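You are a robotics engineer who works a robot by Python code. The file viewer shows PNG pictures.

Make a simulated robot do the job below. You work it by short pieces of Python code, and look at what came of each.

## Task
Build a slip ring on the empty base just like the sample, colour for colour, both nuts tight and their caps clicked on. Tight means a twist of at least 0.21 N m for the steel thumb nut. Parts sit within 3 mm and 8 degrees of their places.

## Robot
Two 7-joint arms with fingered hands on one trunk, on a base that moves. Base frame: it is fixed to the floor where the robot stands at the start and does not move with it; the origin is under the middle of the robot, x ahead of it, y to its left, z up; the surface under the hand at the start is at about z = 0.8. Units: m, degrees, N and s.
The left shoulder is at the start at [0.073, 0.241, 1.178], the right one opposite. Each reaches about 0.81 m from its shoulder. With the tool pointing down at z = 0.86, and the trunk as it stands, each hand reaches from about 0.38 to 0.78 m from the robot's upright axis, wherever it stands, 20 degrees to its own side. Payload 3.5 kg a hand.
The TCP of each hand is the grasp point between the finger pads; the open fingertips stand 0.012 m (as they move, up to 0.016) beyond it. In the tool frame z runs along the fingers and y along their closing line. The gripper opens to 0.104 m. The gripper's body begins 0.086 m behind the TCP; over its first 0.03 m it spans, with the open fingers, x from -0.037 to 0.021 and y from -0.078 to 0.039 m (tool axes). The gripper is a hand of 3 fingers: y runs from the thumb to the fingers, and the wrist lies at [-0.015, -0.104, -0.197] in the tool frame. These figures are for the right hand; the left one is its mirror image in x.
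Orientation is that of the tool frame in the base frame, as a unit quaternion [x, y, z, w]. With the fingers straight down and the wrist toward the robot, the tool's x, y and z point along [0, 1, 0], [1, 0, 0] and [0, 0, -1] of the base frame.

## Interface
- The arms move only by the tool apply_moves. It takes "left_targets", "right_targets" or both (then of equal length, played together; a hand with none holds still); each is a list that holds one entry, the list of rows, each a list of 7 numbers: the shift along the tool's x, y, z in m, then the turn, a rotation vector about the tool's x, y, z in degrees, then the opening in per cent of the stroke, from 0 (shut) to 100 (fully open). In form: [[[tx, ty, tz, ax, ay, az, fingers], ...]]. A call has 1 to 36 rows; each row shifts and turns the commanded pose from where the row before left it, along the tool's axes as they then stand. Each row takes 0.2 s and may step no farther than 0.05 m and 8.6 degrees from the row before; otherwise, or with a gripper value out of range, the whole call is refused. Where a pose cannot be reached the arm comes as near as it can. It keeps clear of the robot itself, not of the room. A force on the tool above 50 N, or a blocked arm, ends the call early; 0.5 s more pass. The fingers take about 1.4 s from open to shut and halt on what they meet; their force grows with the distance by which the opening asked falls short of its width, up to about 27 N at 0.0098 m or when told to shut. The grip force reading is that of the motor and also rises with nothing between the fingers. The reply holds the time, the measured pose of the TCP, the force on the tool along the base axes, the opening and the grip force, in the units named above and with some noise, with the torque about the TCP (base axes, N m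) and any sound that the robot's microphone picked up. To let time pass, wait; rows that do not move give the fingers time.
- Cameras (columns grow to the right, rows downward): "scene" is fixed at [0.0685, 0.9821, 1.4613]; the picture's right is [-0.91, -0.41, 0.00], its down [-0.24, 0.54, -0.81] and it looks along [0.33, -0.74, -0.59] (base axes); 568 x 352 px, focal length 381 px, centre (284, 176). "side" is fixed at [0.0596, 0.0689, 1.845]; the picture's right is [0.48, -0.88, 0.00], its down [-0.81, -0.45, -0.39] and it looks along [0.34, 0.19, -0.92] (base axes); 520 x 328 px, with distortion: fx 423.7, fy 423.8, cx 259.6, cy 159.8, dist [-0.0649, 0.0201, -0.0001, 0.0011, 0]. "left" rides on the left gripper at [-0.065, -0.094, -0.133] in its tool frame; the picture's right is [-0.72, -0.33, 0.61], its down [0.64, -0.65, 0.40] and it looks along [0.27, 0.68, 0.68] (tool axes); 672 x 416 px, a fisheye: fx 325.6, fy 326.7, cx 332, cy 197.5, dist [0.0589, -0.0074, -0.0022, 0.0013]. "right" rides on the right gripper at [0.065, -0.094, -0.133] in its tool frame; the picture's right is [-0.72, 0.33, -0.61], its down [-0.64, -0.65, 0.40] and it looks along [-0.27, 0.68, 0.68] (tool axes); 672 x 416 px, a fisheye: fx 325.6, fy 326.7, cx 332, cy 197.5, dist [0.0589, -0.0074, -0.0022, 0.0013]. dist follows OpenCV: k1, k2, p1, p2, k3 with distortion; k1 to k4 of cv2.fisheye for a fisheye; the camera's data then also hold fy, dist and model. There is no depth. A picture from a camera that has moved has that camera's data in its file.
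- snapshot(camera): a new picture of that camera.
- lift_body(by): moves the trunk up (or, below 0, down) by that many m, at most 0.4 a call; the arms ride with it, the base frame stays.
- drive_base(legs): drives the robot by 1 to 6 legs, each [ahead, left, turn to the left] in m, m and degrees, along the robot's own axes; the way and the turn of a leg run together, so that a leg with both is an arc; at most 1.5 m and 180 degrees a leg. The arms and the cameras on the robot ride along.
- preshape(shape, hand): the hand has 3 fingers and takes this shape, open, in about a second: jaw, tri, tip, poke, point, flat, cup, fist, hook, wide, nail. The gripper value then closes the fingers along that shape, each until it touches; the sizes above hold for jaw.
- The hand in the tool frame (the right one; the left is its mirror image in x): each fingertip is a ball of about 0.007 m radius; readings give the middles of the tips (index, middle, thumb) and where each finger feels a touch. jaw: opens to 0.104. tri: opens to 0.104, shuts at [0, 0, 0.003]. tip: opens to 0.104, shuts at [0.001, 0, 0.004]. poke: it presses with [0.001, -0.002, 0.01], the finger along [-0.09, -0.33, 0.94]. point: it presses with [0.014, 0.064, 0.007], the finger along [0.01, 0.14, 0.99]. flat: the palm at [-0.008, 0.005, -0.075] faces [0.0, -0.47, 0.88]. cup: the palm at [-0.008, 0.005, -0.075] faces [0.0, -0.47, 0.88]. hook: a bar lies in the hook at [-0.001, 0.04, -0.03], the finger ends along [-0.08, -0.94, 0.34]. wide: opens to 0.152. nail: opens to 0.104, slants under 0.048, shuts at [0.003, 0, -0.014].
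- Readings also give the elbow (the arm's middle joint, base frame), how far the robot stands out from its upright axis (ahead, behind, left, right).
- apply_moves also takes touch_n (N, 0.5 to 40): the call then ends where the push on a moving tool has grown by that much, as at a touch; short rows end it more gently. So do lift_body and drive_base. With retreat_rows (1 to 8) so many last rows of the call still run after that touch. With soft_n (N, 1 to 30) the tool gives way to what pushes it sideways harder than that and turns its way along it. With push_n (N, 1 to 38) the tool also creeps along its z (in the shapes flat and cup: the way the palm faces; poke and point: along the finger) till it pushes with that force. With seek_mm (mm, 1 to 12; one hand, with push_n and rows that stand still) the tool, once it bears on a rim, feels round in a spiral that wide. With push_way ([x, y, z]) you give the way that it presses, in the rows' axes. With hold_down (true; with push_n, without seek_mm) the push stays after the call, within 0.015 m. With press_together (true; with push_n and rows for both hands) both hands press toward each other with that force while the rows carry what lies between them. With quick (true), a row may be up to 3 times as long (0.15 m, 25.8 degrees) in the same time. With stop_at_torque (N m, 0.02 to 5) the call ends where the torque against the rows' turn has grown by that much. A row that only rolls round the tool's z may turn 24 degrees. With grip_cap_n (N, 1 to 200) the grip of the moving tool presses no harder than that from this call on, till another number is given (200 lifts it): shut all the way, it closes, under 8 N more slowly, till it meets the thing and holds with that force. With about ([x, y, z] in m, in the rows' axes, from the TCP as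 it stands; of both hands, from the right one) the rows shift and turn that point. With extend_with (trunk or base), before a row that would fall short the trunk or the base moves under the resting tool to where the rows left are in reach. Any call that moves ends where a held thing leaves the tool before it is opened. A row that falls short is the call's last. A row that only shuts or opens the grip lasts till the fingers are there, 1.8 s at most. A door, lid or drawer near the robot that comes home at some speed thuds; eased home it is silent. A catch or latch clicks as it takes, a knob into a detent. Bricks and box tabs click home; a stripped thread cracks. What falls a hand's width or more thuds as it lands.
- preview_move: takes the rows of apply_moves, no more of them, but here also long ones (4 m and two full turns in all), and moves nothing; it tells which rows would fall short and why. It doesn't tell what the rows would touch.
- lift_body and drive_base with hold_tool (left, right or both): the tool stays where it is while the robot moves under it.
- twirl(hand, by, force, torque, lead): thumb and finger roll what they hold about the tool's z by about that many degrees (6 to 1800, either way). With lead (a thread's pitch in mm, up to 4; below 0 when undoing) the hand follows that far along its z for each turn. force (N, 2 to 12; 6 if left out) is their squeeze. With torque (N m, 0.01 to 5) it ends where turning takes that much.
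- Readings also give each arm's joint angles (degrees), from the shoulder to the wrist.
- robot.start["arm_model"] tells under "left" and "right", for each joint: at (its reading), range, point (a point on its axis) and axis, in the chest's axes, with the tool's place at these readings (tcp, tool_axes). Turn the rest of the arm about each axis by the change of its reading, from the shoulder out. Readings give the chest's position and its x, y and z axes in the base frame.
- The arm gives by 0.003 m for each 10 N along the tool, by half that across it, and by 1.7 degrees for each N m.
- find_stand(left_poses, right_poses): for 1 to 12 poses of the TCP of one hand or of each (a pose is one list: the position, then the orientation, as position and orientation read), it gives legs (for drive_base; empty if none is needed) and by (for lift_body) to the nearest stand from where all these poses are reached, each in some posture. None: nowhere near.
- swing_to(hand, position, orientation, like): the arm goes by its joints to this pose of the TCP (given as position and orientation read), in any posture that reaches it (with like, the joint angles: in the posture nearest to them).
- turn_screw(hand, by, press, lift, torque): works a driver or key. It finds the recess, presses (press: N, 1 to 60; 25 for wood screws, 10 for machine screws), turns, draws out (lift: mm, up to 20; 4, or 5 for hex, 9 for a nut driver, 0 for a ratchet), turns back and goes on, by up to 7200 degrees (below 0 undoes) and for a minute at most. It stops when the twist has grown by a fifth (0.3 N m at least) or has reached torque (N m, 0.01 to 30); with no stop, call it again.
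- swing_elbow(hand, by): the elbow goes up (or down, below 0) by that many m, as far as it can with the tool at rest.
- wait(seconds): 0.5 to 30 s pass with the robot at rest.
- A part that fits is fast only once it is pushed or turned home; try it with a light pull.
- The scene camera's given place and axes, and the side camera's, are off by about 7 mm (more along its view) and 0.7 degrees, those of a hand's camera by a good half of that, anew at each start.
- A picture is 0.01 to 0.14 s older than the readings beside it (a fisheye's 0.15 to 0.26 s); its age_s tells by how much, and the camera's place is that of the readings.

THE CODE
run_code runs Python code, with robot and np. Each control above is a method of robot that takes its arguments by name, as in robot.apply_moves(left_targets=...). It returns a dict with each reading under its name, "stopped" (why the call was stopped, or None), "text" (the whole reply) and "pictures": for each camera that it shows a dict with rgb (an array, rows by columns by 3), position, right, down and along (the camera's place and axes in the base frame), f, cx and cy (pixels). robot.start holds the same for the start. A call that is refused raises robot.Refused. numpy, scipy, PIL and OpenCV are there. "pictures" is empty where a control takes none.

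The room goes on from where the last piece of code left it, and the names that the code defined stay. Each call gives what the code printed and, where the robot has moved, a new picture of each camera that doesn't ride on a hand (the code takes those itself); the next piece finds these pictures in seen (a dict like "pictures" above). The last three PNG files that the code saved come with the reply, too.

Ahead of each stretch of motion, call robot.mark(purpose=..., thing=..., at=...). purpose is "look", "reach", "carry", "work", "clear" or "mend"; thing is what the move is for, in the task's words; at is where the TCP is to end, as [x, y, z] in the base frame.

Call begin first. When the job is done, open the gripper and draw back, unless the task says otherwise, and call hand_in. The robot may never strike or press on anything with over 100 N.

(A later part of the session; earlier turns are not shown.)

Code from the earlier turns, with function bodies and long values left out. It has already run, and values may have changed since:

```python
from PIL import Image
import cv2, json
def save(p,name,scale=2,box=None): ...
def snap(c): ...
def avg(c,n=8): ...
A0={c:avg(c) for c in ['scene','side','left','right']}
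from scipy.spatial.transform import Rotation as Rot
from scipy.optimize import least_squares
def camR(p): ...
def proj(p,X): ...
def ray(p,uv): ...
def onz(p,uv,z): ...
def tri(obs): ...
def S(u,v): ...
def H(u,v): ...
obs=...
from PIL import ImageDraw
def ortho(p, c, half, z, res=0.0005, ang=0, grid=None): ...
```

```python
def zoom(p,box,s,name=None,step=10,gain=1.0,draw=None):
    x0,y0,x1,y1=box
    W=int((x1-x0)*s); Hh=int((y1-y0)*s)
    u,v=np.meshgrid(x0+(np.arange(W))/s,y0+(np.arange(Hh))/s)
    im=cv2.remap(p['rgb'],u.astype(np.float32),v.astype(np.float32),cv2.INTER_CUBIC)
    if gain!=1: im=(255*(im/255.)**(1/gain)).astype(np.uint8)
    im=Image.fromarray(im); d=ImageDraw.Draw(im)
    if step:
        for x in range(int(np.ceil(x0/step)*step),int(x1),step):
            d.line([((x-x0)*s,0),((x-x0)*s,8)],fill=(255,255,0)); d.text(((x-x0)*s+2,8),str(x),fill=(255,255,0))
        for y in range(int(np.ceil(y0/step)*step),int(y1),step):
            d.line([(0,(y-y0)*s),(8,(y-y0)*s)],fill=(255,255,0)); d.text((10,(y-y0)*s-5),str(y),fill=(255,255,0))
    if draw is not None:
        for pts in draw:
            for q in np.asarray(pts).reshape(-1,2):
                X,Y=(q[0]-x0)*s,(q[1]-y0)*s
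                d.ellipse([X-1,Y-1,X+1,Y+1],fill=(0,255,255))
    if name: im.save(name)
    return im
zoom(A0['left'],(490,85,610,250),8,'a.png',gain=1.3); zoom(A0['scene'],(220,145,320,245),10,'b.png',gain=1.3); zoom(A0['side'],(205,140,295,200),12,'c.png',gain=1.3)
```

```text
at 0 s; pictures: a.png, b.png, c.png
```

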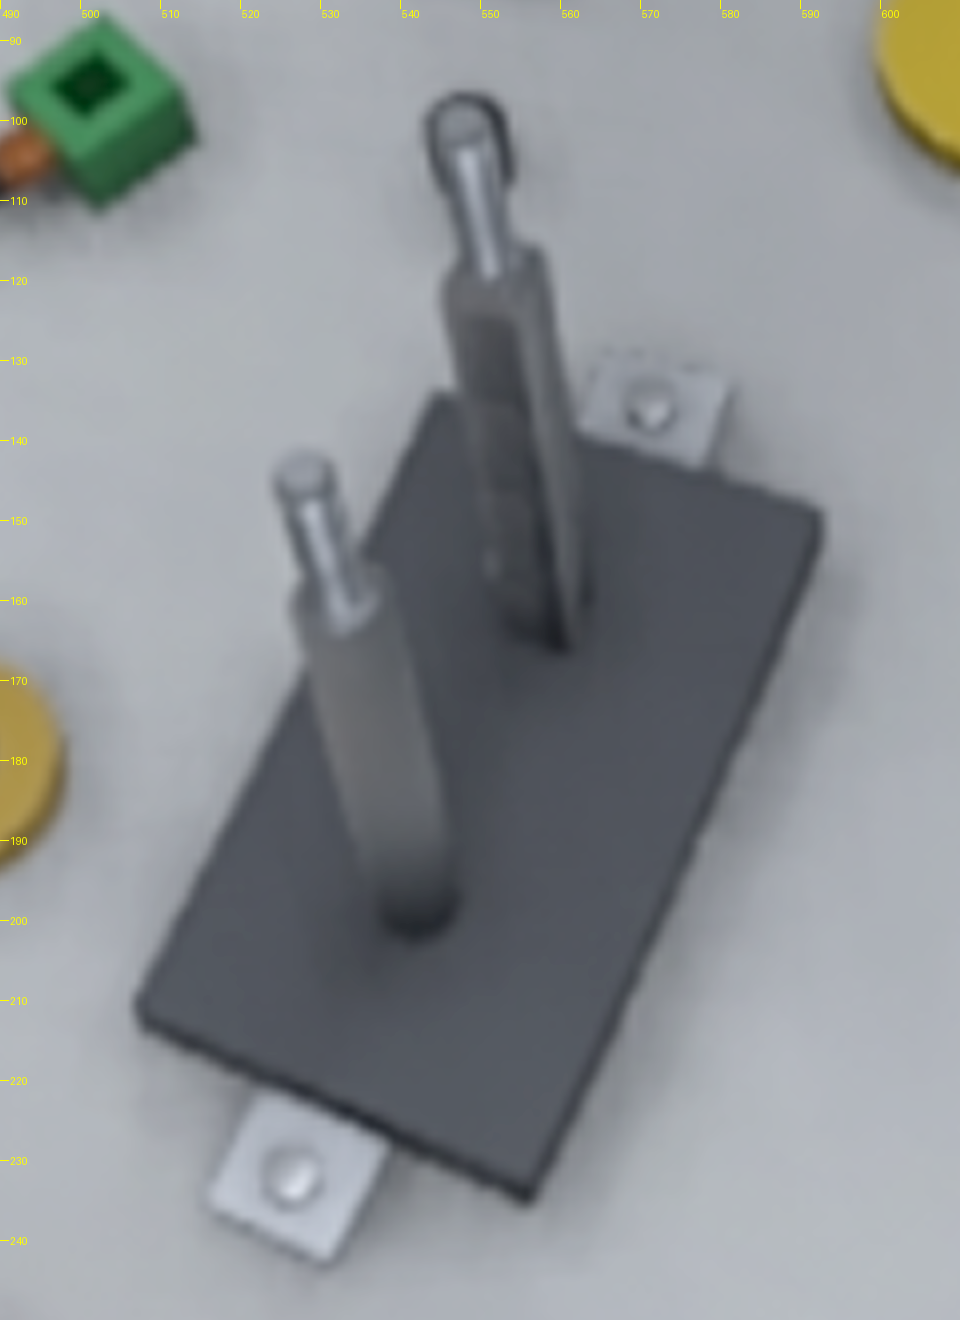

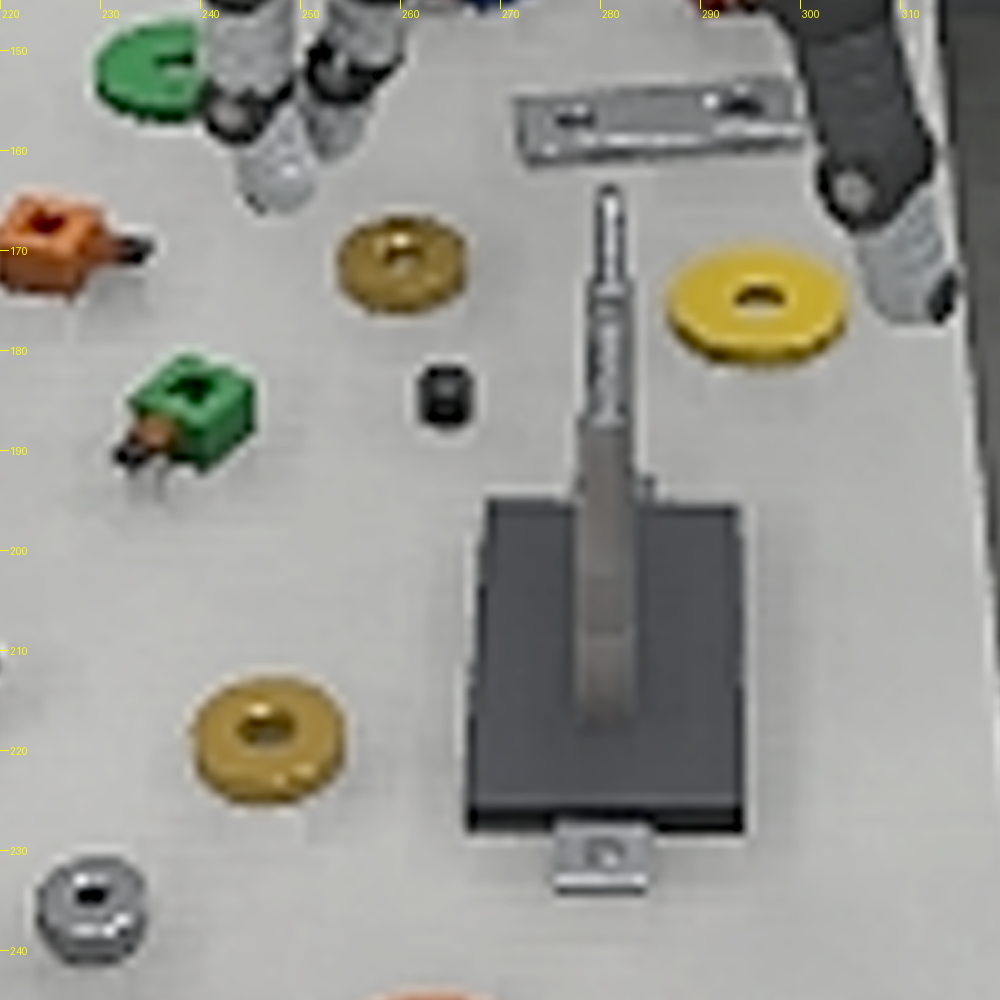

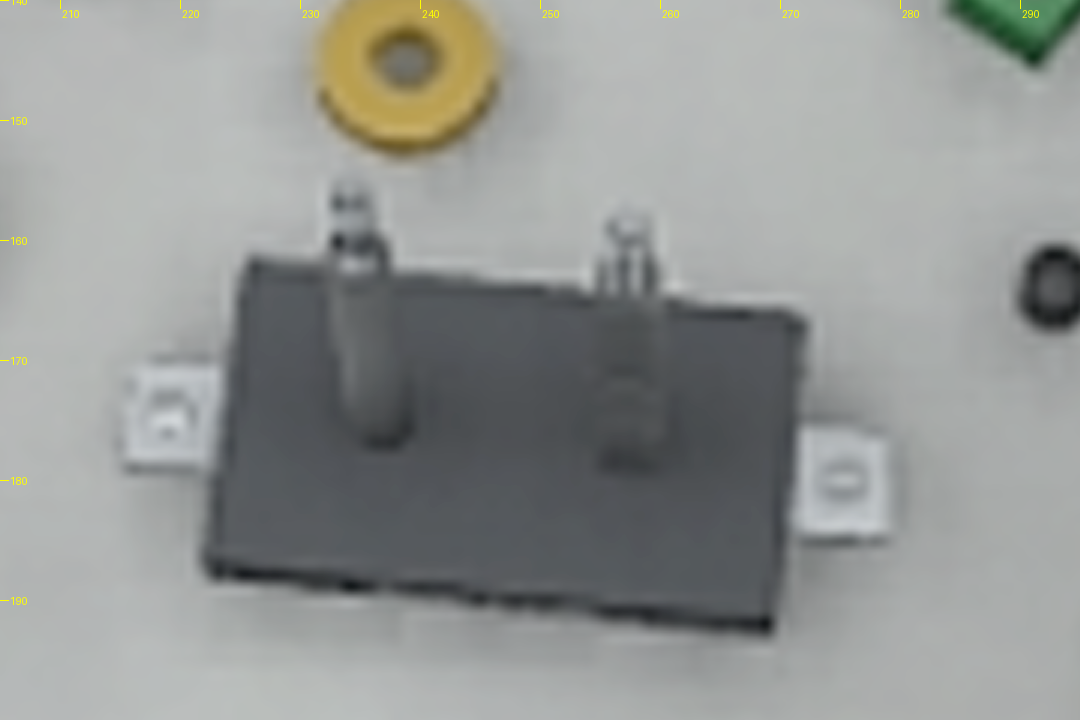

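```python
def corr(p,d):
    q=dict(p); M=camR(p)
    M2=Rot.from_rotvec(d[3:6]).as_matrix()@M
    q['position']=p['position']+M.T@np.asarray(d[:3]); q['right'],q['down'],q['along']=M2
    return q
obs.update({
'pR':dict(left=(528,144.3),side=(234.3,156.5),scene=(280.7,175.5)),
'pS':dict(left=(547.5,100.3),side=(257.3,158.8),scene=(281,164.2)),
'sL':dict(left=(526.5,232),scene=(280.2,230.3),side=(219,174.5)),
'sR':dict(left=(571.3,136),side=(275.2,180),right=H(110,572)),
'c1':dict(left=(507,210.5),scene=(266.7,225.3),side=(225.5,161.5)),
'c2':dict(left=(556,233.5),scene=(294.4,225.5),side=(222,186.7)),
'c3':dict(left=(592.7,149),scene=(293.8,195.5),side=(269.5,191.3),right=H(80,616)),
'c4':dict(left=(544.5,134),scene=(268.5,194.7),side=(272.3,166),right=H(110,514)),
'n1':dict(left=H(828,510),side=S(399,354),scene=(226.7,257.5)),
'n2':dict(left=H(878,419),side=S(505,359),scene=(229.2,234.4)),
'bg':dict(left=(501.3,95.7),side=S(805,390),right=H(205,418),scene=(239,183.7)),
'by':dict(left=H(856,304),side=S(626,280),right=H(89,273),scene=(207.3,212.7)),
'capS1':dict(left=(285+205/9-.5,170+495/9-.5),scene=(140+355/9-.5,195+295/9-.5),side=(150+268/12-.5,65+135/12-.5)),
'capS2':dict(left=(285+410/9-.5,170+170/9-.5),scene=(140+410/9-.5,195+138/9-.5),side=(150+520/12-.5,65+163/12-.5)),
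})
cams=['scene','side','left','right']; keys=list(obs)
X0=np.array([tri([(A0[c],uv) for c,uv in obs[k].items()])[0] for k in keys])
def res(x):
    D=x[:24].reshape(4,6); X=x[24:].reshape(-1,3); r=[]
    cc={c:corr(A0[c],D[i]) for i,c in enumerate(cams)}
    for k,Xk in zip(keys,X):
        for c,uv in obs[k].items(): r+=list((proj(cc[c],Xk)-uv)/0.4)
    for i,c in enumerate(cams):
        s=1 if i<2 else .55
        r+=list(D[i,:3]/(0.005*s))+list(D[i,3:]/np.radians(.5*s))
    zd=[X[keys.index(k),2] for k in keys if k[0]=='d']; r+=list((zd-np.mean(zd))/0.0003)
    zd=[X[keys.index(k),2] for k in keys if k[0]=='r']; r+=list((zd-np.mean(zd))/0.0003)
    return np.array(r)
s=least_squares(res,np.r_[np.zeros(24),X0.ravel()],loss='soft_l1',x_scale=0.01)
D0=s.x[:24].reshape(4,6); PX=dict(zip(keys,s.x[24:].reshape(-1,3)))
print(D0[:,:3]*1000,np.degrees(D0[:,3:]),np.sqrt(np.mean(s.fun**2)))
for k in keys: print(k,PX[k],{c:np.round(proj(corr(A0[c],D0[cams.index(c)]),PX[k])-uv,1) for c,uv in obs[k].items()})
```

```text
[[ 2.2721 -1.9534 -3.2766]
 [-1.3634 -2.4589  2.6829]
 [ 0.5939  0.2244 -0.5031]
 [ 0.3138 -0.0752  1.0069]] [[-0.9278 -0.6688 -0.2908]
 [ 0.409  -0.1241  0.0036]
 [ 0.238   0.1269 -0.3317]
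 [ 0.0652 -0.0158  0.1231]] 0.4951554377456856
dblue [0.2626 0.5507 0.8094] {'side': array([-0.2,  0.2]), 'left': array([-0.2, -0.1]), 'scene': array([ 0.1, -0.2])}
dorange [0.3539 0.4363 0.8095] {'side': array([0.1, 0.1]), 'left': array([0. , 0.1]), 'scene': array([-0.2,  0. ])}
dred [0.3787 0.5781 0.8095] {'side': array([0.1, 0.2]), 'left': array([0.1, 0.1]), 'scene': array([-0.4, -0. ])}
dyellow [0.4018 0.111  0.8094] {'side': array([-0.2,  0. ]), 'left': array([0. , 0.1]), 'right': array([ 0.1, -0.1]), 'scene': array([ 0.1, -0.3])}
dgreen [0.6275 0.0631 0.8095] {'left': array([-0.2, -0. ]), 'right': array([-0. ,  0.1])}
r1 [0.2727 0.4049 0.8113] {'side': array([0.2, 0.1]), 'left': array([-0.1,  0.1]), 'scene': array([-0. , -0.3])}
r2 [0.4444 0.3437 0.8113] {'side': array([ 0.1, -0. ]), 'left': array([ 0.2, -0. ]), 'right': array([-0.1, -0.1]), 'scene': array([-0.1, -0. ])}
r3 [0.613  0.2731 0.8113] {'side': array([-0., -0.]), 'left': array([0.1, 0.1]), 'right': array([0. , 0.1]), 'scene': array([-0.4,  0. ])}
r4 [0.5093 0.1351 0.8113] {'side': array([0., 0.]), 'left': array([-0. ,  0.2]), 'right': array([0. , 0.1]), 'scene': array([-0.2, -0.8])}
pR [0.366  0.3049 0.9399] {'left': array([ 0.1, -0.2]), 'side': array([-0.2, -0.2]), 'scene': array([0.1, 0.7])}
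pS [0.3876 0.2551 0.9389] {'left': array([0.1, 0.2]), 'side': array([ 0.1, -0.3]), 'scene': array([-0.1, -0.2])}
sL [0.3479 0.3481 0.8078] {'left': array([ 0. , -0.1]), 'scene': array([0.3, 0.2]), 'side': array([-0. , -0.4])}
sR [0.4044 0.2125 0.8078] {'left': array([0.2, 0. ]), 'side': array([-0.1, -0.1]), 'right': array([ 0.1, -0.1])}
c1 [0.3853 0.3494 0.813 ] {'left': array([-0. ,  0.2]), 'scene': array([-0. , -0.1]), 'side': array([ 0.2, -0. ])}
c2 [0.3205 0.3227 0.8125] {'left': array([-0.1, -0.2]), 'scene': array([0.3, 0.2]), 'side': array([-0.2,  0. ])}
c3 [0.3689 0.2094 0.8109] {'left': array([-0.3, -0.2]), 'scene': array([0.1, 0.2]), 'side': array([0.1, 0.3]), 'right': array([-0.1,  0.1])}
c4 [0.4328 0.2367 0.8125] {'left': array([ 0. , -0.2]), 'scene': array([0.2, 0.4]), 'side': array([-0.2,  0.1]), 'right': array([ 0. , -0.1])}
n1 [0.421  0.4849 0.8158] {'left': array([0. , 0.1]), 'side': array([ 0.1, -0. ]), 'scene': array([-0.1, -0.1])}
n2 [0.452  0.4191 0.8172] {'left': array([-0.1,  0.1]), 'side': array([0.3, 0. ]), 'scene': array([ 0.1, -0. ])}
bg [0.5273 0.232  0.8199] {'left': array([ 0.2, -0.1]), 'side': array([-0.3,  0.1]), 'right': array([ 0.2, -0.4]), 'scene': array([0.4, 0.2])}
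by [0.5422 0.3765 0.8213] {'left': array([-0.3, -0.1]), 'side': array([ 0.2, -0. ]), 'right': array([-0.3,  0.6]), 'scene': array([-0.3, -0. ])}
capS1 [0.4783 0.5517 0.9435] {'left': array([-0. , -0.1]), 'scene': array([0. , 0.1]), 'side': array([-0.1,  0.1])}
capS2 [0.4991 0.5018 0.9432] {'left': array([0. , 0.1]), 'scene': array([ 0.1, -0. ]), 'side': array([ 0.1, -0.3])}
at 0 s; pictures: none, as the robot has not moved
```

```python
from scipy.ndimage import map_coordinates, gaussian_filter
C0={c:corr(A0[c],D0[i]) for i,c in enumerate(cams)}
TA=23.2
def Rz(a): return Rot.from_euler('z',a,degrees=True).as_matrix()
def T2B(p): p=np.array(p,float); return Rz(TA)@p
def B2T(p): return Rz(-TA)@np.array(p,float)
print('post line',np.degrees(np.arctan2(*(PX['sL']-PX['sR'])[[1,0]]))-90)
for k in PX: print(k,B2T(PX[k]))
ims=[]
loc={'bb':onz(C0['right'],H(510,607),0.82),'br':onz(C0['side'],S(1190,651),0.82),'bo':onz(C0['right'],H(334,392),0.82),'bg':PX['bg'],'by':PX['by'],
'plate':onz(C0['right'],H(382,662),0.808),'capR':onz(C0['right'],H(189,521),0.808),'capL':onz(C0['left'],H(908,667),0.808),'r5':onz(C0['scene'],(170.5,314),0.811)}
for k,v in loc.items(): print(k,v,B2T(v))
rows=[]
for c in ['right','side','left','scene']:
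    rows.append(np.hstack([ortho(C0[c],loc[k],0.045,0.819,0.0003,ang=TA) for k in ['bb','bo','bg','br','by']]))
Image.fromarray(np.vstack(rows)).save('a.png')
print('sign',[B2T(tri([(C0['side'],a),(C0['scene'],b)])[0]) for a,b in [(S(178,37),(145.5,235)),(S(355,48),(163.5,195.5)),(S(287,92),(159.3,233.5))]])
print('table back',[B2T(onz(C0['right'],u,0.801)) for u in [H(10,160),H(578,395)]],'front',B2T(onz(C0['side'],S(1262,778),0.801)),B2T(onz(C0['side'],S(10,642),0.801)))
```

```text
post line 22.604987085952672
dblue [0.4583 0.4027 0.8094]
dorange [0.4972 0.2616 0.8095]
dred [0.5758 0.3822 0.8095]
dyellow [ 0.413  -0.0563  0.8094]
dgreen [ 0.6016 -0.1892  0.8095]
r1 [0.4101 0.2647 0.8113]
r2 [0.5439 0.1408 0.8113]
r3 [0.671  0.0096 0.8113]
r4 [ 0.5213 -0.0765  0.8113]
pR [0.4566 0.1361 0.9399]
pS [0.4567 0.0818 0.9389]
sL [0.4569 0.1829 0.8078]
sR [0.4554 0.036  0.8078]
c1 [0.4918 0.1694 0.813 ]
c2 [0.4217 0.1704 0.8125]
c3 [0.4216 0.0472 0.8109]
c4 [0.4911 0.0471 0.8125]
n1 [0.578  0.2799 0.8158]
n2 [0.5806 0.2071 0.8172]
bg [0.576  0.0055 0.8199]
by [0.6467 0.1325 0.8213]
capS1 [0.6569 0.3187 0.9435]
capS2 [0.6564 0.2646 0.9432]
bb [ 0.5596 -0.0334  0.82  ] [ 0.5012 -0.2512  0.82  ]
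br [ 0.4841 -0.0647  0.82  ] [ 0.4195 -0.2502  0.82  ]
bo [0.6103 0.1752 0.82  ] [ 0.63   -0.0794  0.82  ]
bg [0.5273 0.232  0.8199] [0.576  0.0055 0.8199]
by [0.5422 0.3765 0.8213] [0.6467 0.1325 0.8213]
plate [0.4705 0.0271 0.808 ] [ 0.4431 -0.1605  0.808 ]
capR [0.4662 0.1934 0.808 ] [ 0.5047 -0.0059  0.808 ]
capL [0.3009 0.495  0.808 ] [0.4715 0.3364 0.808 ]
r5 [0.4491 0.6536 0.811 ] [0.6703 0.4238 0.811 ]
sign [array([0.6847, 0.4051, 1.0063]), array([0.6839, 0.2959, 1.0071]), array([0.6858, 0.3487, 0.9555])]
table back [array([0.7264, 0.2612, 0.801 ]), array([ 0.7244, -0.3047,  0.801 ])] front [ 0.347 -0.3    0.801] [0.3552 0.502  0.801 ]
at 0 s; pictures: a.png
```

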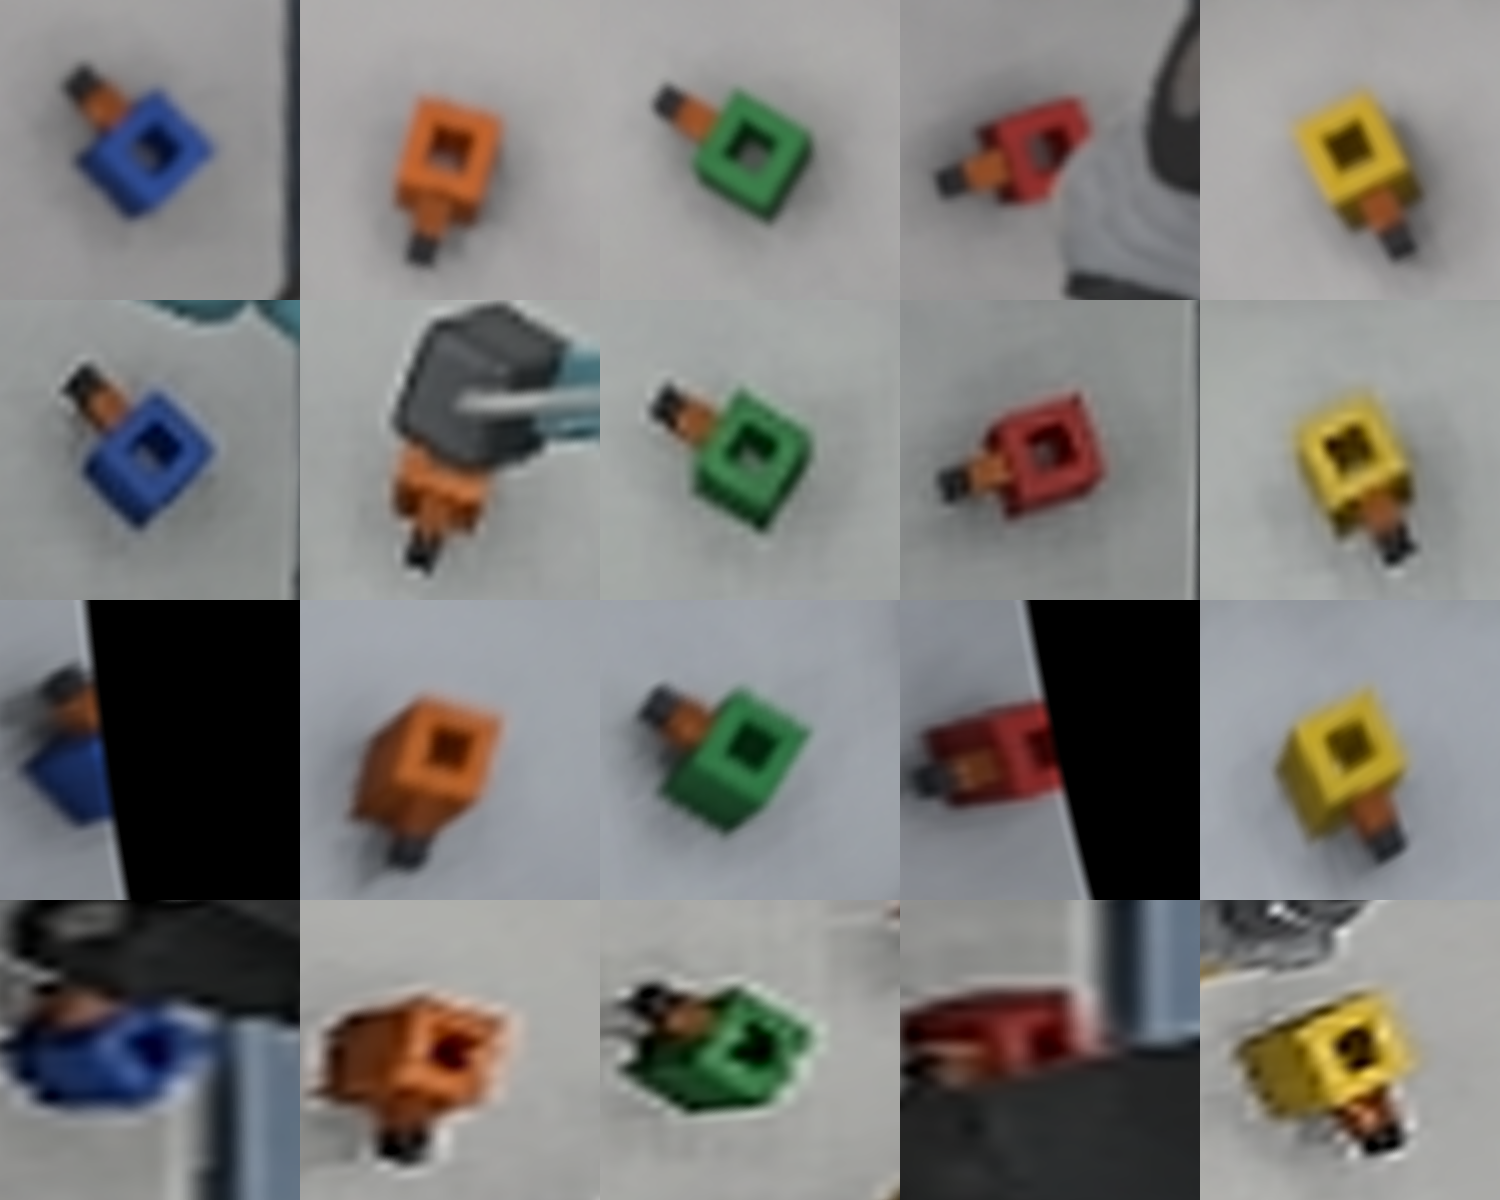

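```python
AM=robot.start['arm_model']
def fk(hand,q,full=False):
    m=AM[hand]; R=np.eye(3); t=np.zeros(3); pts=[]
    for i in range(7):
        a=np.array(m['axis'][i]); a=a/np.linalg.norm(a); p=np.array(m['point'][i])
        pts.append(R@p+t)
        Ri=Rot.from_rotvec(a*np.radians(q[i]-m['at'][i])).as_matrix()
        t=R@(p-Ri@p)+t; R=R@Ri
    pos=R@np.array(m['tcp'])+t; Rt=R@np.array(m['tool_axes']).T
    return (pos,Rt,np.array(pts)) if full else (pos,Rt)
RD=np.array([[0,1,0],[1,0,0],[0,0,-1.]]).T
def ori(yaw,lean=0,pitch=0):
    # yaw in table frame; lean>0: hand leans to its left (about tool y); pitch about tool x
    return Rz(TA+yaw)@RD@Rot.from_euler('y',-lean,degrees=True).as_matrix()@Rot.from_euler('x',pitch,degrees=True).as_matrix()
print(ori(-TA,25)@np.array([0,0,-1]))
def ik(hand,pos,R,chest,Rc,q0=None,n=1):
    m=AM[hand]; rg=np.array(m['range']); mid=rg.mean(1); hw=(rg[:,1]-rg[:,0])/2
    p=Rc.T@(pos-chest); Rr=Rc.T@R
    def f(q):
        a,b=fk(hand,q)
        return np.r_[(a-p)*1000,Rot.from_matrix(b@Rr.T).as_rotvec()*200,0.5*((q-mid)/hw)**3]
    if q0 is None: q0=[20,40,40,90,60,-60,0] if hand=='left' else [20,40,-40,90,-60,-60,0]
    s=least_squares(f,np.clip(q0,rg[:,0]+1,rg[:,1]-1),bounds=(rg[:,0],rg[:,1]),max_nfev=60)
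    return s.x,np.linalg.norm(s.fun[:6]),np.min(np.minimum(s.x-rg[:,0],rg[:,1]-s.x))
ch=np.array(robot.start['chest position']); Rc=np.array(robot.start['chest axes']).T
for h in ['left','right']:
    a,b=fk(h,robot.start[h+'_joint angles']); print(ch+Rc@a,robot.start[h+'_position'])
def pose(p,R): return list(map(float,T2B(p)))+list(map(float,Rot.from_matrix(R).as_quat()))
LP=[([.458,.403,.815],ori(0,25)),([.41,.265,.815],ori(0,25)),([.497,.262,.815],ori(0,25)),([.544,.141,.815],ori(-20,25)),([.576,.382,.815],ori(0,0)),([.67,.424,.815],ori(0,0)),([.457,.136,.825],ori(0,25)),([.457,.136,.96],ori(0,25)),([.457,.136,.96],ori(0,0)),([.457,.082,.96],ori(0,0))]
RP=[([.501,-.251,.815],ori(-45,-25)),([.63,-.079,.815],ori(75,-25)),([.576,.005,.815],ori(-28,0)),([.42,-.25,.815],ori(20,0)),([.647,.132,.815],ori(116,15)),([.443,-.16,.815],ori(97,0)),([.6,-.19,.815],ori(0,0)),([.671,.01,.815],ori(60,0)),([.457,.082,.825],ori(0,-25)),([.457,.082,.96],ori(0,-25)),([.457,.136,.96],ori(0,0)),([.457,.082,.96],ori(0,15))]
r=robot.find_stand(left_poses=[pose(*a) for a in LP],right_poses=[pose(*a) for a in RP]); print(r['text'])
```

```text
[0.     0.4226 0.9063]
[0.3027 0.4593 1.0841] [0.304, 0.4599, 1.0844]
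[0.4696 0.0508 1.1552] [0.4702, 0.052, 1.1562]
legs: None
by: None
at 0 s; pictures: scene, side
```

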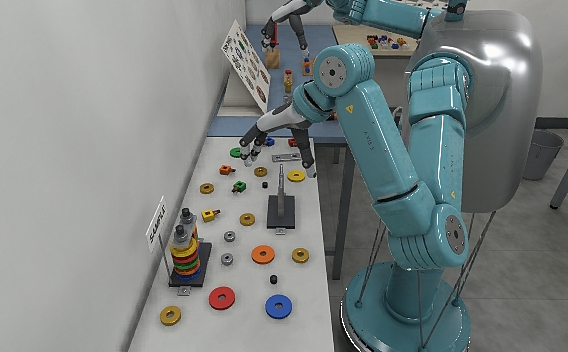

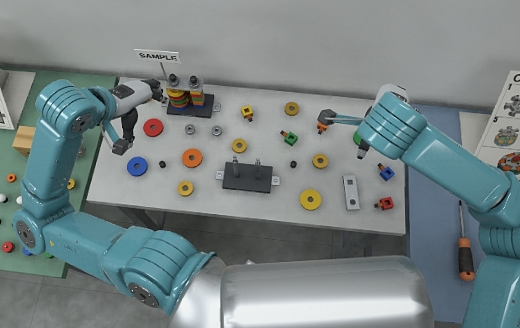

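```python
import time
for h in ['left','right']:
    q=list(AM[h]['at']); 
    for e in [2,30,60,90,120,144]:
        q[3]=e; a,b,pts=fk(h,q,True); print(h,e,np.linalg.norm(pts[5]-pts[1]).round(3),end='; ')
    print(b.T@(pts[5]-a), b.T@np.array([0,0,0]))
    a,b,pts=fk(h,AM[h]['at'],True); print('ax7 in tool',b.T@np.array(AM[h]['axis'][6]), b.T@(pts[6]-a))
def stand(ex,ey,hd,dz=0):
    R=Rz(TA+hd); return T2B([ex,ey,0])+R@np.array([0.0532,0,1.1803+dz]), R@Rc
def chk(st,LP,RP):
    c,R=stand(*st); out=[]
    for h,L in [('left',LP),('right',RP)]:
        o=[]
        for p,Ro in L:
            q,e,mg=ik(h,T2B(p),Ro,c,R); o.append('%3d'%mg if e<1 else 'X%d'%e)
        out.append(' '.join(o))
    print(st,' | '.join(out))
t=time.time()
for st in [(0,0,-23.2,0),(0,0.08,0,0),(0.04,0.1,0,0),(0.04,0.1,10,0),(0.04,0.1,0,-0.05),(0.07,0.1,5,0)]: chk(st,LP,RP)
print(time.time()-t)
```

```text
left 2 0.581; left 30 0.575; left 60 0.531; left 90 0.451; left 120 0.34; left 144 0.235; [ 0.0151 -0.1045 -0.1973] [0. 0. 0.]
ax7 in tool [ 0.     -0.6018 -0.7986] [ 0.0151 -0.0713 -0.1534]
right 2 0.581; right 30 0.575; right 60 0.531; right 90 0.451; right 120 0.34; right 144 0.235; [-0.0151 -0.1045 -0.1973] [0. 0. 0.]
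ax7 in tool [0.     0.6018 0.7986] [-0.0151 -0.0714 -0.1533]
(0, 0, -23.2, 0)  41  12  24  33  40  56   6 X24 X27 X14 |  36 X112 X44  37 X142  31  18 X91  11  11 X48 X46
(0, 0.08, 0, 0)  34  15  32  43  43  54  24  13  10  13 |  27 X47  20  22 X37  45  47 X3  29  18  22  10
(0.04, 0.1, 0, 0)  25   7  23  42  38  50  18   6  13  10 |  20 X22  14  17 X8  42  45  38  20   8  19  18
(0.04, 0.1, 10, 0)  32  15  32  34  42  47  27  16  20  13 |  15  18  12  13  37  34  36  55  12 X2  18 X10
(0.04, 0.1, 0, -0.05)  19   0  17  38  32  46  12   6  14  23 |  14 X13   7  12  12  37  40  40  14   7  24  23
(0.07, 0.1, 5, 0)  23   6  21  40  36  50  17   5  13  19 |  13  29  11  11  33  31  33  52  11 X6  18 X15
41.942781925201416
at 0 s; pictures: none, as the robot has not moved
```

```python
def rodr(a,t):
    K=np.array([[0,-a[2],a[1]],[a[2],0,-a[0]],[-a[1],a[0],0]]); return np.eye(3)+np.sin(t)*K+(1-np.cos(t))*K@K
AX={h:[np.array(a)/np.linalg.norm(a) for a in AM[h]['axis']] for h in AM}; PT={h:np.array(AM[h]['point']) for h in AM}
TAx={h:(lambda u:u[0]@u[2])(np.linalg.svd(np.array(AM[h]['tool_axes']).T)) for h in AM}
def fkj(h,q):
    R=np.eye(3); t=np.zeros(3); pts=[]; ax=[]; at=AM[h]['at']
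    for i in range(7):
        p=PT[h][i]; pts.append(R@p+t); ax.append(R@AX[h][i])
        Ri=rodr(AX[h][i],np.radians(q[i]-at[i])); t=R@(p-Ri@p)+t; R=R@Ri
    pos=R@np.array(AM[h]['tcp'])+t; pts=np.array(pts); ax=np.array(ax)
    return pos,R@TAx[h],np.vstack([np.cross(ax,pos-pts).T,0.2*ax.T]),pts
def ik2(h,pos,R,c,Rc_,q0=None,it=40):
    rg=np.array(AM[h]['range']); p=Rc_.T@(pos-c); Rr=Rc_.T@R
    q=np.array(q0 if q0 is not None else ([20,50,50,90,70,-80,0] if h=='left' else [20,50,50,90,70,-80,0]),float)
    for k in range(it):
        a,b,J,pts=fkj(h,q); e=np.r_[p-a,0.2*cv2.Rodrigues(Rr@b.T)[0].ravel()]
        Ji=J.T@np.linalg.inv(J@J.T+1e-4*np.eye(6))
        g=np.exp(-(q-rg[:,0])/12)-np.exp(-(rg[:,1]-q)/12)
        dq=np.degrees(Ji@e)+(np.eye(7)-Ji@J)@(g*25*(k<it-6))
        dq*=min(1,20/max(np.abs(dq).max(),1e-9)); q=np.clip(q+dq,rg[:,0],rg[:,1])
    a,b,J,pts=fkj(h,q); e=np.r_[p-a,0.2*cv2.Rodrigues(Rr@b.T)[0].ravel()]
    mg=np.minimum(q-rg[:,0],rg[:,1]-q)
    return q,np.linalg.norm(e)*1000,mg.min(),int(mg.argmin())+1,c+pts@Rc_.T
c,R=stand(0.04,0.1,5)
for h,L,seeds in [('left',LP,[[20,50,50,90,70,-80,0]]),('right',RP,[[20,50,50,90,70,-80,0],[20,50,-50,90,-70,-80,0],[40,20,-30,90,0,-80,0]])]:
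    for p,Ro in L:
        for s0 in seeds:
            q,e,mg,j,pts=ik2(h,T2B(p),Ro,c,R,s0); print(h,p,q.round(),round(e,1),round(mg),j,B2T(pts[3]).round(2))
```

```text
left [0.458, 0.403, 0.815] [  3.  32.   5. 116.  52. -69.  13.] 0.0 28 4 [0.08 0.51 0.92]
left [0.41, 0.265, 0.815] [ -2.  23. -14. 133.  26. -71.  31.] 0.0 11 4 [0.06 0.45 0.9 ]
left [0.497, 0.262, 0.815] [ 16.  23. -20. 116.  30. -70.  33.] 0.0 28 4 [0.15 0.46 0.9 ]
left [0.544, 0.141, 0.815] [ 38.  15. -40.  94.  40. -64.  25.] 0.0 38 2 [0.25 0.42 0.93]
left [0.576, 0.382, 0.815] [ 33.  28. -25. 100.  23. -75.  23.] 0.0 40 6 [0.22 0.49 0.94]
left [0.67, 0.424, 0.815] [ 51.  24. -28.  69.  29. -64.  11.] 0.0 47 2 [0.29 0.47 0.98]
left [0.457, 0.136, 0.825] [ 19.  14. -41. 121.   9. -76.  52.] 0.0 23 4 [0.16 0.41 0.89]
left [0.457, 0.136, 0.96] [ 60.  28. -62. 132.  33. -89.  86.] 0.0 12 4 [0.31 0.48 1.02]
left [0.457, 0.136, 0.96] [ 105.   15. -100.  123.   55.  -89.  106.] 0.0 21 4 [0.38 0.43 1.21]
left [0.457, 0.082, 0.96] [ 106.    5. -100.  115.   57.  -89.  108.] 0.0 26 6 [0.39 0.37 1.21]
right [0.501, -0.251, 0.815] [ -7.  20.  17. 126.  12. -72.  56.] 0.0 18 4 [ 0.09 -0.25  0.9 ]
right [0.501, -0.251, 0.815] [ -9.  26.  15. 126.  13. -71.  62.] 0.0 18 4 [ 0.09 -0.27  0.91]
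right [0.501, -0.251, 0.815] [ -9.  25.  15. 126.  13. -71.  62.] 0.0 18 4 [ 0.09 -0.27  0.91]
right [0.63, -0.079, 0.815] [ 69.  19. -36.  27.  82. -91. -67.] 16.4 24 6 [ 0.4  -0.19  1.06]
right [0.63, -0.079, 0.815] [ 70.  18. -35.  23.  81. -92. -69.] 16.0 21 4 [ 0.41 -0.19  1.06]
right [0.63, -0.079, 0.815] [ 79.  12. -31.   2.  74. -90. -80.] 15.5 0 4 [ 0.43 -0.16  1.1 ]
right [0.576, 0.005, 0.815] [  32.    3.  -31.  100.  -19. -100.   57.] 0.0 15 6 [ 0.27 -0.12  0.91]
right [0.576, 0.005, 0.815] [ 30.   1. -29. 100. -21. -99.  55.] 0.0 16 6 [ 0.27 -0.11  0.91]
right [0.576, 0.005, 0.815] [ 31.   2. -30. 100. -20. -99.  56.] 0.0 16 6 [ 0.27 -0.12  0.91]
right [0.42, -0.25, 0.815] [-19.  32.  27. 129.  50. -72. -13.] 0.0 15 4 [ 0.06 -0.31  0.95]
right [0.42, -0.25, 0.815] [-33.  53.  23. 129.  52. -53.   4.] 0.0 15 4 [ 0.06 -0.39  1.03]
right [0.42, -0.25, 0.815] [-26.  43.  25. 129.  52. -62.  -5.] 0.0 15 4 [ 0.05 -0.36  0.99]
right [0.647, 0.132, 0.815] [  71.    0.  -49.   31.   81.  -73. -101.] 0.0 23 2 [ 0.41 -0.09  1.06]
right [0.647, 0.132, 0.815] [  73.    2.  -59.   31.   91.  -70. -101.] 0.0 25 2 [ 0.41 -0.1   1.06]
right [0.647, 0.132, 0.815] [  73.    2.  -56.   31.   88.  -71. -101.] 0.0 25 2 [ 0.41 -0.09  1.06]
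right [0.443, -0.16, 0.815] [ 20.  58. -21. 106.  93. -78. -71.] 0.0 37 6 [ 0.22 -0.38  1.02]
right [0.443, -0.16, 0.815] [ 34.  68. -44. 106. 102. -66. -72.] 0.0 38 4 [ 0.23 -0.4   1.07]
right [0.443, -0.16, 0.815] [ 23.  61. -27. 106.  96. -74. -71.] 0.0 38 4 [ 0.22 -0.39  1.03]
right [0.6, -0.19, 0.815] [ 23.  35. -11. 104.  25. -75.  23.] 0.0 40 4 [ 0.24 -0.29  0.94]
right [0.6, -0.19, 0.815] [ 23.  31.  -8. 104.  23. -76.  19.] 0.0 39 6 [ 0.24 -0.28  0.93]
right [0.6, -0.19, 0.815] [ 23.  34. -10. 104.  25. -75.  22.] 0.0 40 6 [ 0.24 -0.29  0.94]
right [0.671, 0.01, 0.815] [ 57.  19. -37.  62.  60. -66. -37.] 0.0 42 2 [ 0.37 -0.19  1.  ]
right [0.671, 0.01, 0.815] [ 56.  18. -34.  62.  58. -68. -38.] 0.0 41 2 [ 0.37 -0.19  1.  ]
right [0.671, 0.01, 0.815] [ 57.  19. -36.  62.  60. -67. -38.] 0.0 42 2 [ 0.37 -0.19  1.  ]
right [0.457, 0.082, 0.825] [ 10.  16. -33. 128.   4. -78.  54.] 0.0 16 4 [ 0.17 -0.2   0.88]
right [0.457, 0.082, 0.825] [ 10.  15. -32. 128.   4. -78.  52.] 0.0 16 4 [ 0.17 -0.19  0.88]
right [0.457, 0.082, 0.825] [ 11.  17. -34. 128.   4. -78.  55.] 0.0 16 4 [ 0.18 -0.2   0.89]
right [0.457, 0.082, 0.96] [ 59.  37. -61. 140.  31. -93.  95.] 0.0 4 4 [ 0.35 -0.27  1.03]
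right [0.457, 0.082, 0.96] [  42.   25.  -44.  140.   24. -103.   77.] 0.0 4 4 [ 0.32 -0.23  0.95]
right [0.457, 0.082, 0.96] [ 52.  32. -54. 140.  29. -97.  88.] 0.0 4 4 [ 0.34 -0.26  0.99]
right [0.457, 0.136, 0.96] [ 112.   11. -105.  121.   61.  -89.  119.] 0.0 23 4 [ 0.43 -0.14  1.24]
right [0.457, 0.136, 0.96] [  27.  -23.  -38.  121.  -37. -115.   20.] 11.5 0 2 [0.23 0.01 0.93]
right [0.457, 0.136, 0.96] [  27.  -23.  -38.  121.  -37. -115.   20.] 11.5 0 2 [0.23 0.01 0.93]
right [0.457, 0.082, 0.96] [ 121.    8. -114.  121.   71.  -90.  114.] 0.0 23 4 [ 0.42 -0.12  1.28]
right [0.457, 0.082, 0.96] [  25.  -23.  -37.  122.  -52. -115.    3.] 20.6 0 2 [0.22 0.01 0.92]
right [0.457, 0.082, 0.96] [  25.  -23.  -37.  122.  -52. -115.    3.] 20.6 0 2 [0.22 0.01 0.92]
at 0 s; pictures: none, as the robot has not moved
```

```python
LP=[([.458,.403,.815],ori(-10,25)),([.41,.265,.815],ori(-25,25)),([.544,.141,.815],ori(-30,25)),([.67,.424,.815],ori(-30,0)),([.457,.136,.825],ori(-25,25)),([.457,.136,.96],ori(-25,25)),([.457,.136,.96],ori(-25,0))]
RP=[([.501,-.251,.815],ori(-45,-25)),([.576,.005,.815],ori(-28,0)),([.457,.082,.825],ori(0,-25)),([.457,.082,.96],ori(0,-25)),([.457,.136,.96],ori(25,0)),([.457,.082,.96],ori(0,0)),([.443,-.16,.815],ori(97,0)),([.671,.01,.815],ori(40,0)),([.63,-.079,.815],ori(75,0)),([.647,.132,.815],ori(116,15))]
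def chk(st,LP,RP,pr=True):
    c,R=stand(*st); out=[];allm=[]
    for h,L in [('left',LP),('right',RP)]:
        o=[]
        for p,Ro in L:
            q,e,mg,j,pts=ik2(h,T2B(p),Ro,c,R,[20,30,-20,100,30,-75,20],it=25); o.append('%3d/%d'%(mg,j) if e<1 else ' X%3d'%e); allm.append(mg if e<1 else -e)
        out.append(' '.join(o))
    if pr: print(st,' | '.join(out))
    return np.array(allm)
t=time.time()
for dz in [0,0.06,0.12]:
  for ex in [0,0.04]:
    for ey,hd in [(0.1,0),(0.14,0),(0.06,10),(0.14,-10)]:
        chk((ex,ey,hd,dz),LP,RP)
print(time.time()-t)
```

```text
(0, 0.1, 0, 0)  38/4  25/4  39/2  41/4  34/4  24/4  20/6 |  28/4  20/6  27/4  16/4  18/6   5/6  33/6  30/2  32/4  X 46
(0, 0.14, 0, 0)  33/4  24/4  35/2  47/2  37/4  26/4  19/6 |  31/4  21/6  24/4  13/4  19/6   9/6  31/6  34/2  28/4  X 31
(0, 0.06, 10, 0)  49/6  35/4  32/2  X 28  39/2  33/4  24/6 |  19/4  15/6  22/4  11/4  15/6  X 51  40/6  40/2  41/6  X 18
(0, 0.14, -10, 0)  27/4  16/4  44/2  52/6  27/4  16/4  16/4 |  40/4  22/2  34/4  23/4  23/6  11/6  28/6  X 16  X 31  X 79
(0.04, 0.1, 0, 0)  30/4  17/4  41/2  51/6  26/4  15/4  13/4 |  20/4  16/6  20/4   8/4  17/6  X 25  35/6  36/2  40/6  X 14
(0.04, 0.14, 0, 0)  26/4  16/4  37/2  51/6  28/4  17/4  17/6 |  24/4  17/6  17/4   5/4  17/4   6/6  34/6  40/2  38/6  X  1
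(0.04, 0.06, 10, 0)  42/4  27/4  36/2  31/4  34/4  23/4  19/4 |  12/4  12/6  16/4   3/4  13/6  X 12  31/4  44/2  42/6  28/2
(0.04, 0.14, -10, 0)  20/4   9/4  40/4  52/6  19/4   7/4   8/4 |  31/4  21/6  25/4  14/4  20/6   9/6  30/6  25/2  26/4  X 36
(0, 0.1, 0, 0.06)  46/4  34/4  37/2  19/4  42/2  27/4  21/6 |  37/4  25/2  36/2  20/4  20/6   4/6  36/6  23/2  X  7  X 68
(0, 0.14, 0, 0.06)  42/4  33/4  33/2  31/4  37/2  29/4  20/6 |  40/4  29/2  33/4  16/4  20/6   5/6  34/6  28/4  X 13  X 54
(0, 0.06, 10, 0.06)  55/6  44/4  29/2  X 52  38/2  36/4  26/6 |  28/4  25/6  31/4  14/4  15/6   2/6  44/6  37/2  46/4  X 37
(0, 0.14, -10, 0.06)  36/4  26/4  42/2  54/4  36/4  19/4  16/6 |  44/2  21/2  34/2  26/4  25/6  11/6  31/6  X 39  X 51  X100
(0.04, 0.1, 0, 0.06)  39/4  27/4  40/2  50/4  34/4  18/4  15/4 |  30/4  25/6  29/4  12/4  15/6   2/6  39/6  33/2  42/2  X 32
(0.04, 0.14, 0, 0.06)  35/4  26/4  36/2  49/2  37/4  21/4  15/6 |  33/4  27/6  26/4   8/4  16/6   0/6  37/6  37/2  42/4  X 24
(0.04, 0.06, 10, 0.06)  51/4  36/4  34/2  X 10  40/2  26/4  21/4 |  22/4  21/6  25/4   7/4   9/6   4/6  39/4  42/2  48/6  X  2
(0.04, 0.14, -10, 0.06)  30/4  19/4  44/2  60/6  28/4  11/4  11/4 |  40/4  23/2  34/4  18/4  20/6   5/6  33/6  19/2  X 15  X 56
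(0, 0.1, 0, 0.12)  58/4  45/4  34/2  X 32  40/2  32/4  28/6 |  43/2  23/2  34/2  25/4  27/6  15/6  40/6  X 31  X 36  X 96
(0, 0.14, 0, 0.12)  54/4  44/4  29/2  X 22  36/2  35/4  27/6 |  46/2  27/2  37/2  22/4  27/6  15/6  37/6  X 26  X 35  X 84
(0, 0.06, 10, 0.12)  55/2  51/2  24/2  X 85  36/2  40/2  33/6 |  40/4  27/2  35/2  20/4  23/6  11/6  48/6  31/4  22/4  X 68
(0, 0.14, -10, 0.12)  48/4  37/4  40/2  36/4  43/2  25/4  23/4 |  41/2  17/2  32/2  32/4  28/2  20/6  34/6  X 76  X 77  X124
(0.04, 0.1, 0, 0.12)  50/4  38/4  37/2  30/4  42/2  24/4  20/4 |  41/4  25/2  35/2  18/4  23/6  12/6  43/6  27/2  18/4  X 56
(0.04, 0.14, 0, 0.12)  46/4  37/4  33/2  38/4  38/2  26/4  23/6 |  45/4  29/2  37/4  15/4  23/6  12/6  41/6  32/2  X  1  X 51
(0.04, 0.06, 10, 0.12)  59/2  47/4  31/2  X 45  39/2  32/4  26/4 |  34/4  28/2  35/2  14/4  18/6  11/6  49/4  38/2  49/2  X 33
(0.04, 0.14, -10, 0.12)  41/4  31/4  42/2  56/4  39/4  17/4  16/4 |  43/2  21/2  34/2  24/4  27/6  15/6  36/6  X 31  X 37  X 88
7.634612560272217
at 0 s; pictures: none, as the robot has not moved
```

```python
ST={}
def upd(r):
    global ST
    ST={**ST,**{k:v for k,v in r.items() if k not in('pictures',)}}
    return r
def tp(h): return np.array(ST[h+'_position']),Rot.from_quat(ST[h+'_orientation']).as_matrix()
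def show(h):
    p,R=tp(h); print(h,'T',B2T(p),'F',Rz(-TA)@np.array(ST[h+'_contact_force']),'M',Rz(-TA)@np.array(ST[h+'_ft_torque']),'open',ST[h+'_opening'],'grip',ST[h+'_gripper_force'],'q',np.round(ST[h+'_joint angles']),'stopped',ST['stopped'])
robot.mark(purpose='reach',thing='blue disc',at=list(T2B([0.325,0.57,1.134])))
r=upd(robot.lift_body(by=0.05)); print(r['text'])
d=T2B([0.02,0.11,0]); th=23.2; v=Rz(-th/2)@d*(np.radians(th/2)/np.sin(np.radians(th/2)))
r=upd(robot.drive_base(legs=[[float(v[0]),float(v[1]),th]])); print(r['text'])
print(B2T(list(r['robot x, y, heading'][:2])+[0]))
```

```text
time_s: 1.2
left_position: [0.3032, 0.4607, 1.1345]
left_orientation: [0.707, 0.707, 0.0, 0.0]
left_contact_force: [-0.1, -0.2, -0.6]
left_ft_torque: [-0.02, 0.03, 0.03]
left_opening: 0.1035
left_gripper_force: 0.1
left_shape: jaw
left_fingertips: [[-0.0063, 0.0578, 0.0035], [0.0113, 0.0581, 0.0048], [-0.0007, -0.0589, 0.0016]]
left_joint angles: [-1.7, 59.0, 61.1, 131.2, 80.7, -112.5, 14.1]
left_elbow: [0.0523, 0.5135, 1.0983]
right_position: [0.47, 0.0516, 1.2052]
right_orientation: [0.707, 0.707, 0.001, 0.0]
right_contact_force: [-0.3, 1.2, 0.6]
right_ft_torque: [0.0, 0.01, -0.01]
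right_opening: 0.1036
right_gripper_force: 0.1
right_shape: jaw
right_fingertips: [[0.0063, 0.058, 0.0029], [-0.0109, 0.0586, 0.0043], [-0.0002, -0.0588, 0.0026]]
right_joint angles: [100.9, -1.5, -61.2, 90.8, 54.0, -115.2, 75.4]
right_elbow: [0.3576, -0.2098, 1.2682]
trunk travel left (down, up): [-0.325, 0.429]
robot x, y, heading: [-0.0017, 0.0029, -0.2]
stands out: [0.546, 0.24, 0.576, 0.302]
chest position: [0.0408, -0.0008, 1.2306]
chest axes: [[0.9941, 0.0, -0.1082], [0.0, 1.0, -0.0001], [0.1082, 0.0001, 0.9941]]
time_s: 3.3
left_position: [0.0707, 0.6508, 1.1343]
left_orientation: [0.549, 0.836, 0.001, 0.0]
left_contact_force: [0.1, -0.7, -0.5]
left_ft_torque: [0.0, 0.01, 0.04]
left_opening: 0.1035
left_gripper_force: 0.1
left_shape: jaw
left_fingertips: [[-0.0063, 0.0578, 0.0035], [0.0113, 0.0581, 0.0048], [-0.0007, -0.0589, 0.0016]]
left_joint angles: [-1.8, 59.0, 61.1, 131.2, 80.8, -112.5, 14.2]
left_elbow: [-0.1807, 0.5983, 1.0947]
right_position: [0.3843, 0.3442, 1.2071]
right_orientation: [0.549, 0.836, 0.003, 0.001]
right_contact_force: [0.5, -0.2, 0.7]
right_ft_torque: [0.02, 0.02, 0.02]
right_opening: 0.1036
right_gripper_force: 0.1
right_shape: jaw
right_fingertips: [[0.0063, 0.058, 0.0029], [-0.0109, 0.0586, 0.0043], [-0.0002, -0.0588, 0.0026]]
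right_joint angles: [100.9, -1.4, -61.2, 90.9, 54.0, -115.2, 75.4]
right_elbow: [0.3838, 0.0589, 1.2661]
trunk travel left (down, up): [-0.326, 0.429]
robot x, y, heading: [-0.0276, 0.1073, 23.3]
stands out: [0.546, 0.24, 0.576, 0.303]
chest position: [0.0102, 0.1242, 1.2307]
chest axes: [[0.9125, 0.3946, -0.1078], [-0.3969, 0.9179, 0.0003], [0.0991, 0.0425, 0.9942]]
[0.0169 0.1095 0.    ]
at 3 s; pictures: scene, side
```

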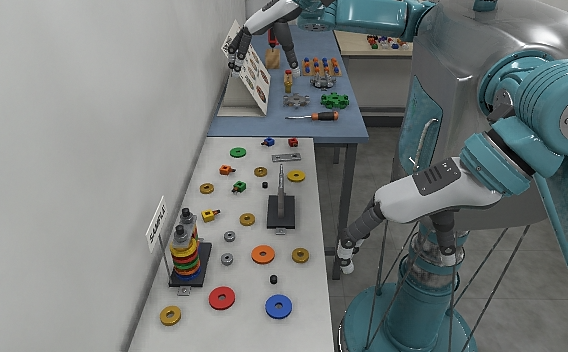

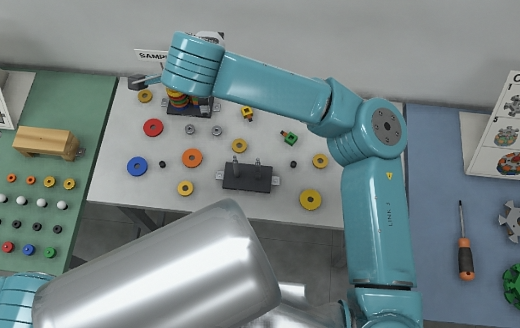

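```python
VIEWS=[]
def look(h,n=6,tag=''):
    p=avg(h,n); p['hand']=h; p['tag']=tag
    p['tips']=np.array(ST[h+'_fingertips']); p['tcp'],p['R']=tp(h); VIEWS.append(p); return p
for h in ['left','right']:
    p=dict(A0[h]); p['hand']=h; p['tag']='start'; p['tips']=np.array(robot.start[h+'_fingertips']); VIEWS.append(p)
robot.mark(purpose='reach',thing='blue disc',at=list(T2B([0.458,0.403,0.815])))
r=upd(robot.preshape(shape='tip',hand='left')); 
r=upd(robot.preshape(shape='tip',hand='right')); print(r['text'])
L1=look('left',8,'s1'); R1=look('right',8,'s1')
save(L1,'a.png',2); save(R1,'b.png',2)
print(L1['position'],[snap('left')['position'] for _ in range(3)])
```

```text
time_s: 5.3
left_position: [0.0704, 0.6512, 1.1343]
left_orientation: [0.549, 0.836, 0.001, 0.0]
left_contact_force: [0.4, -0.2, -0.1]
left_ft_torque: [0.01, 0.02, 0.01]
left_opening: 0.0976
left_gripper_force: 0.1
left_shape: tip
left_fingertips: [[-0.0001, 0.0582, 0.0017], [0.0098, -0.004, -0.0474], [0.0006, -0.0607, 0.0021]]
left_joint angles: [-1.8, 59.0, 61.1, 131.2, 80.8, -112.5, 14.2]
left_elbow: [-0.1807, 0.5983, 1.0947]
right_position: [0.384, 0.3447, 1.2072]
right_orientation: [0.549, 0.836, 0.003, 0.001]
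right_contact_force: [-0.5, 0.4, -0.2]
right_ft_torque: [-0.02, -0.01, 0.0]
right_opening: 0.0977
right_gripper_force: 0.1
right_shape: tip
right_fingertips: [[0.0007, 0.0587, 0.0021], [-0.0093, -0.004, -0.0429], [-0.0002, -0.0588, 0.0026]]
right_joint angles: [100.9, -1.4, -61.2, 90.9, 54.0, -115.2, 75.4]
right_elbow: [0.3838, 0.0589, 1.2661]
trunk travel left (down, up): [-0.326, 0.429]
robot x, y, heading: [-0.0276, 0.1074, 23.3]
stands out: [0.537, 0.24, 0.577, 0.302]
chest position: [0.01, 0.1246, 1.2307]
chest axes: [[0.9125, 0.3947, -0.1078], [-0.397, 0.9178, 0.0], [0.0989, 0.0428, 0.9942]]
[0.0082 0.5539 1.2679] [array([0.0082, 0.5539, 1.2679]), array([0.0082, 0.5539, 1.2679]), array([0.0082, 0.5539, 1.2679])]
at 10 s; pictures: scene, side, a.png, b.png
```

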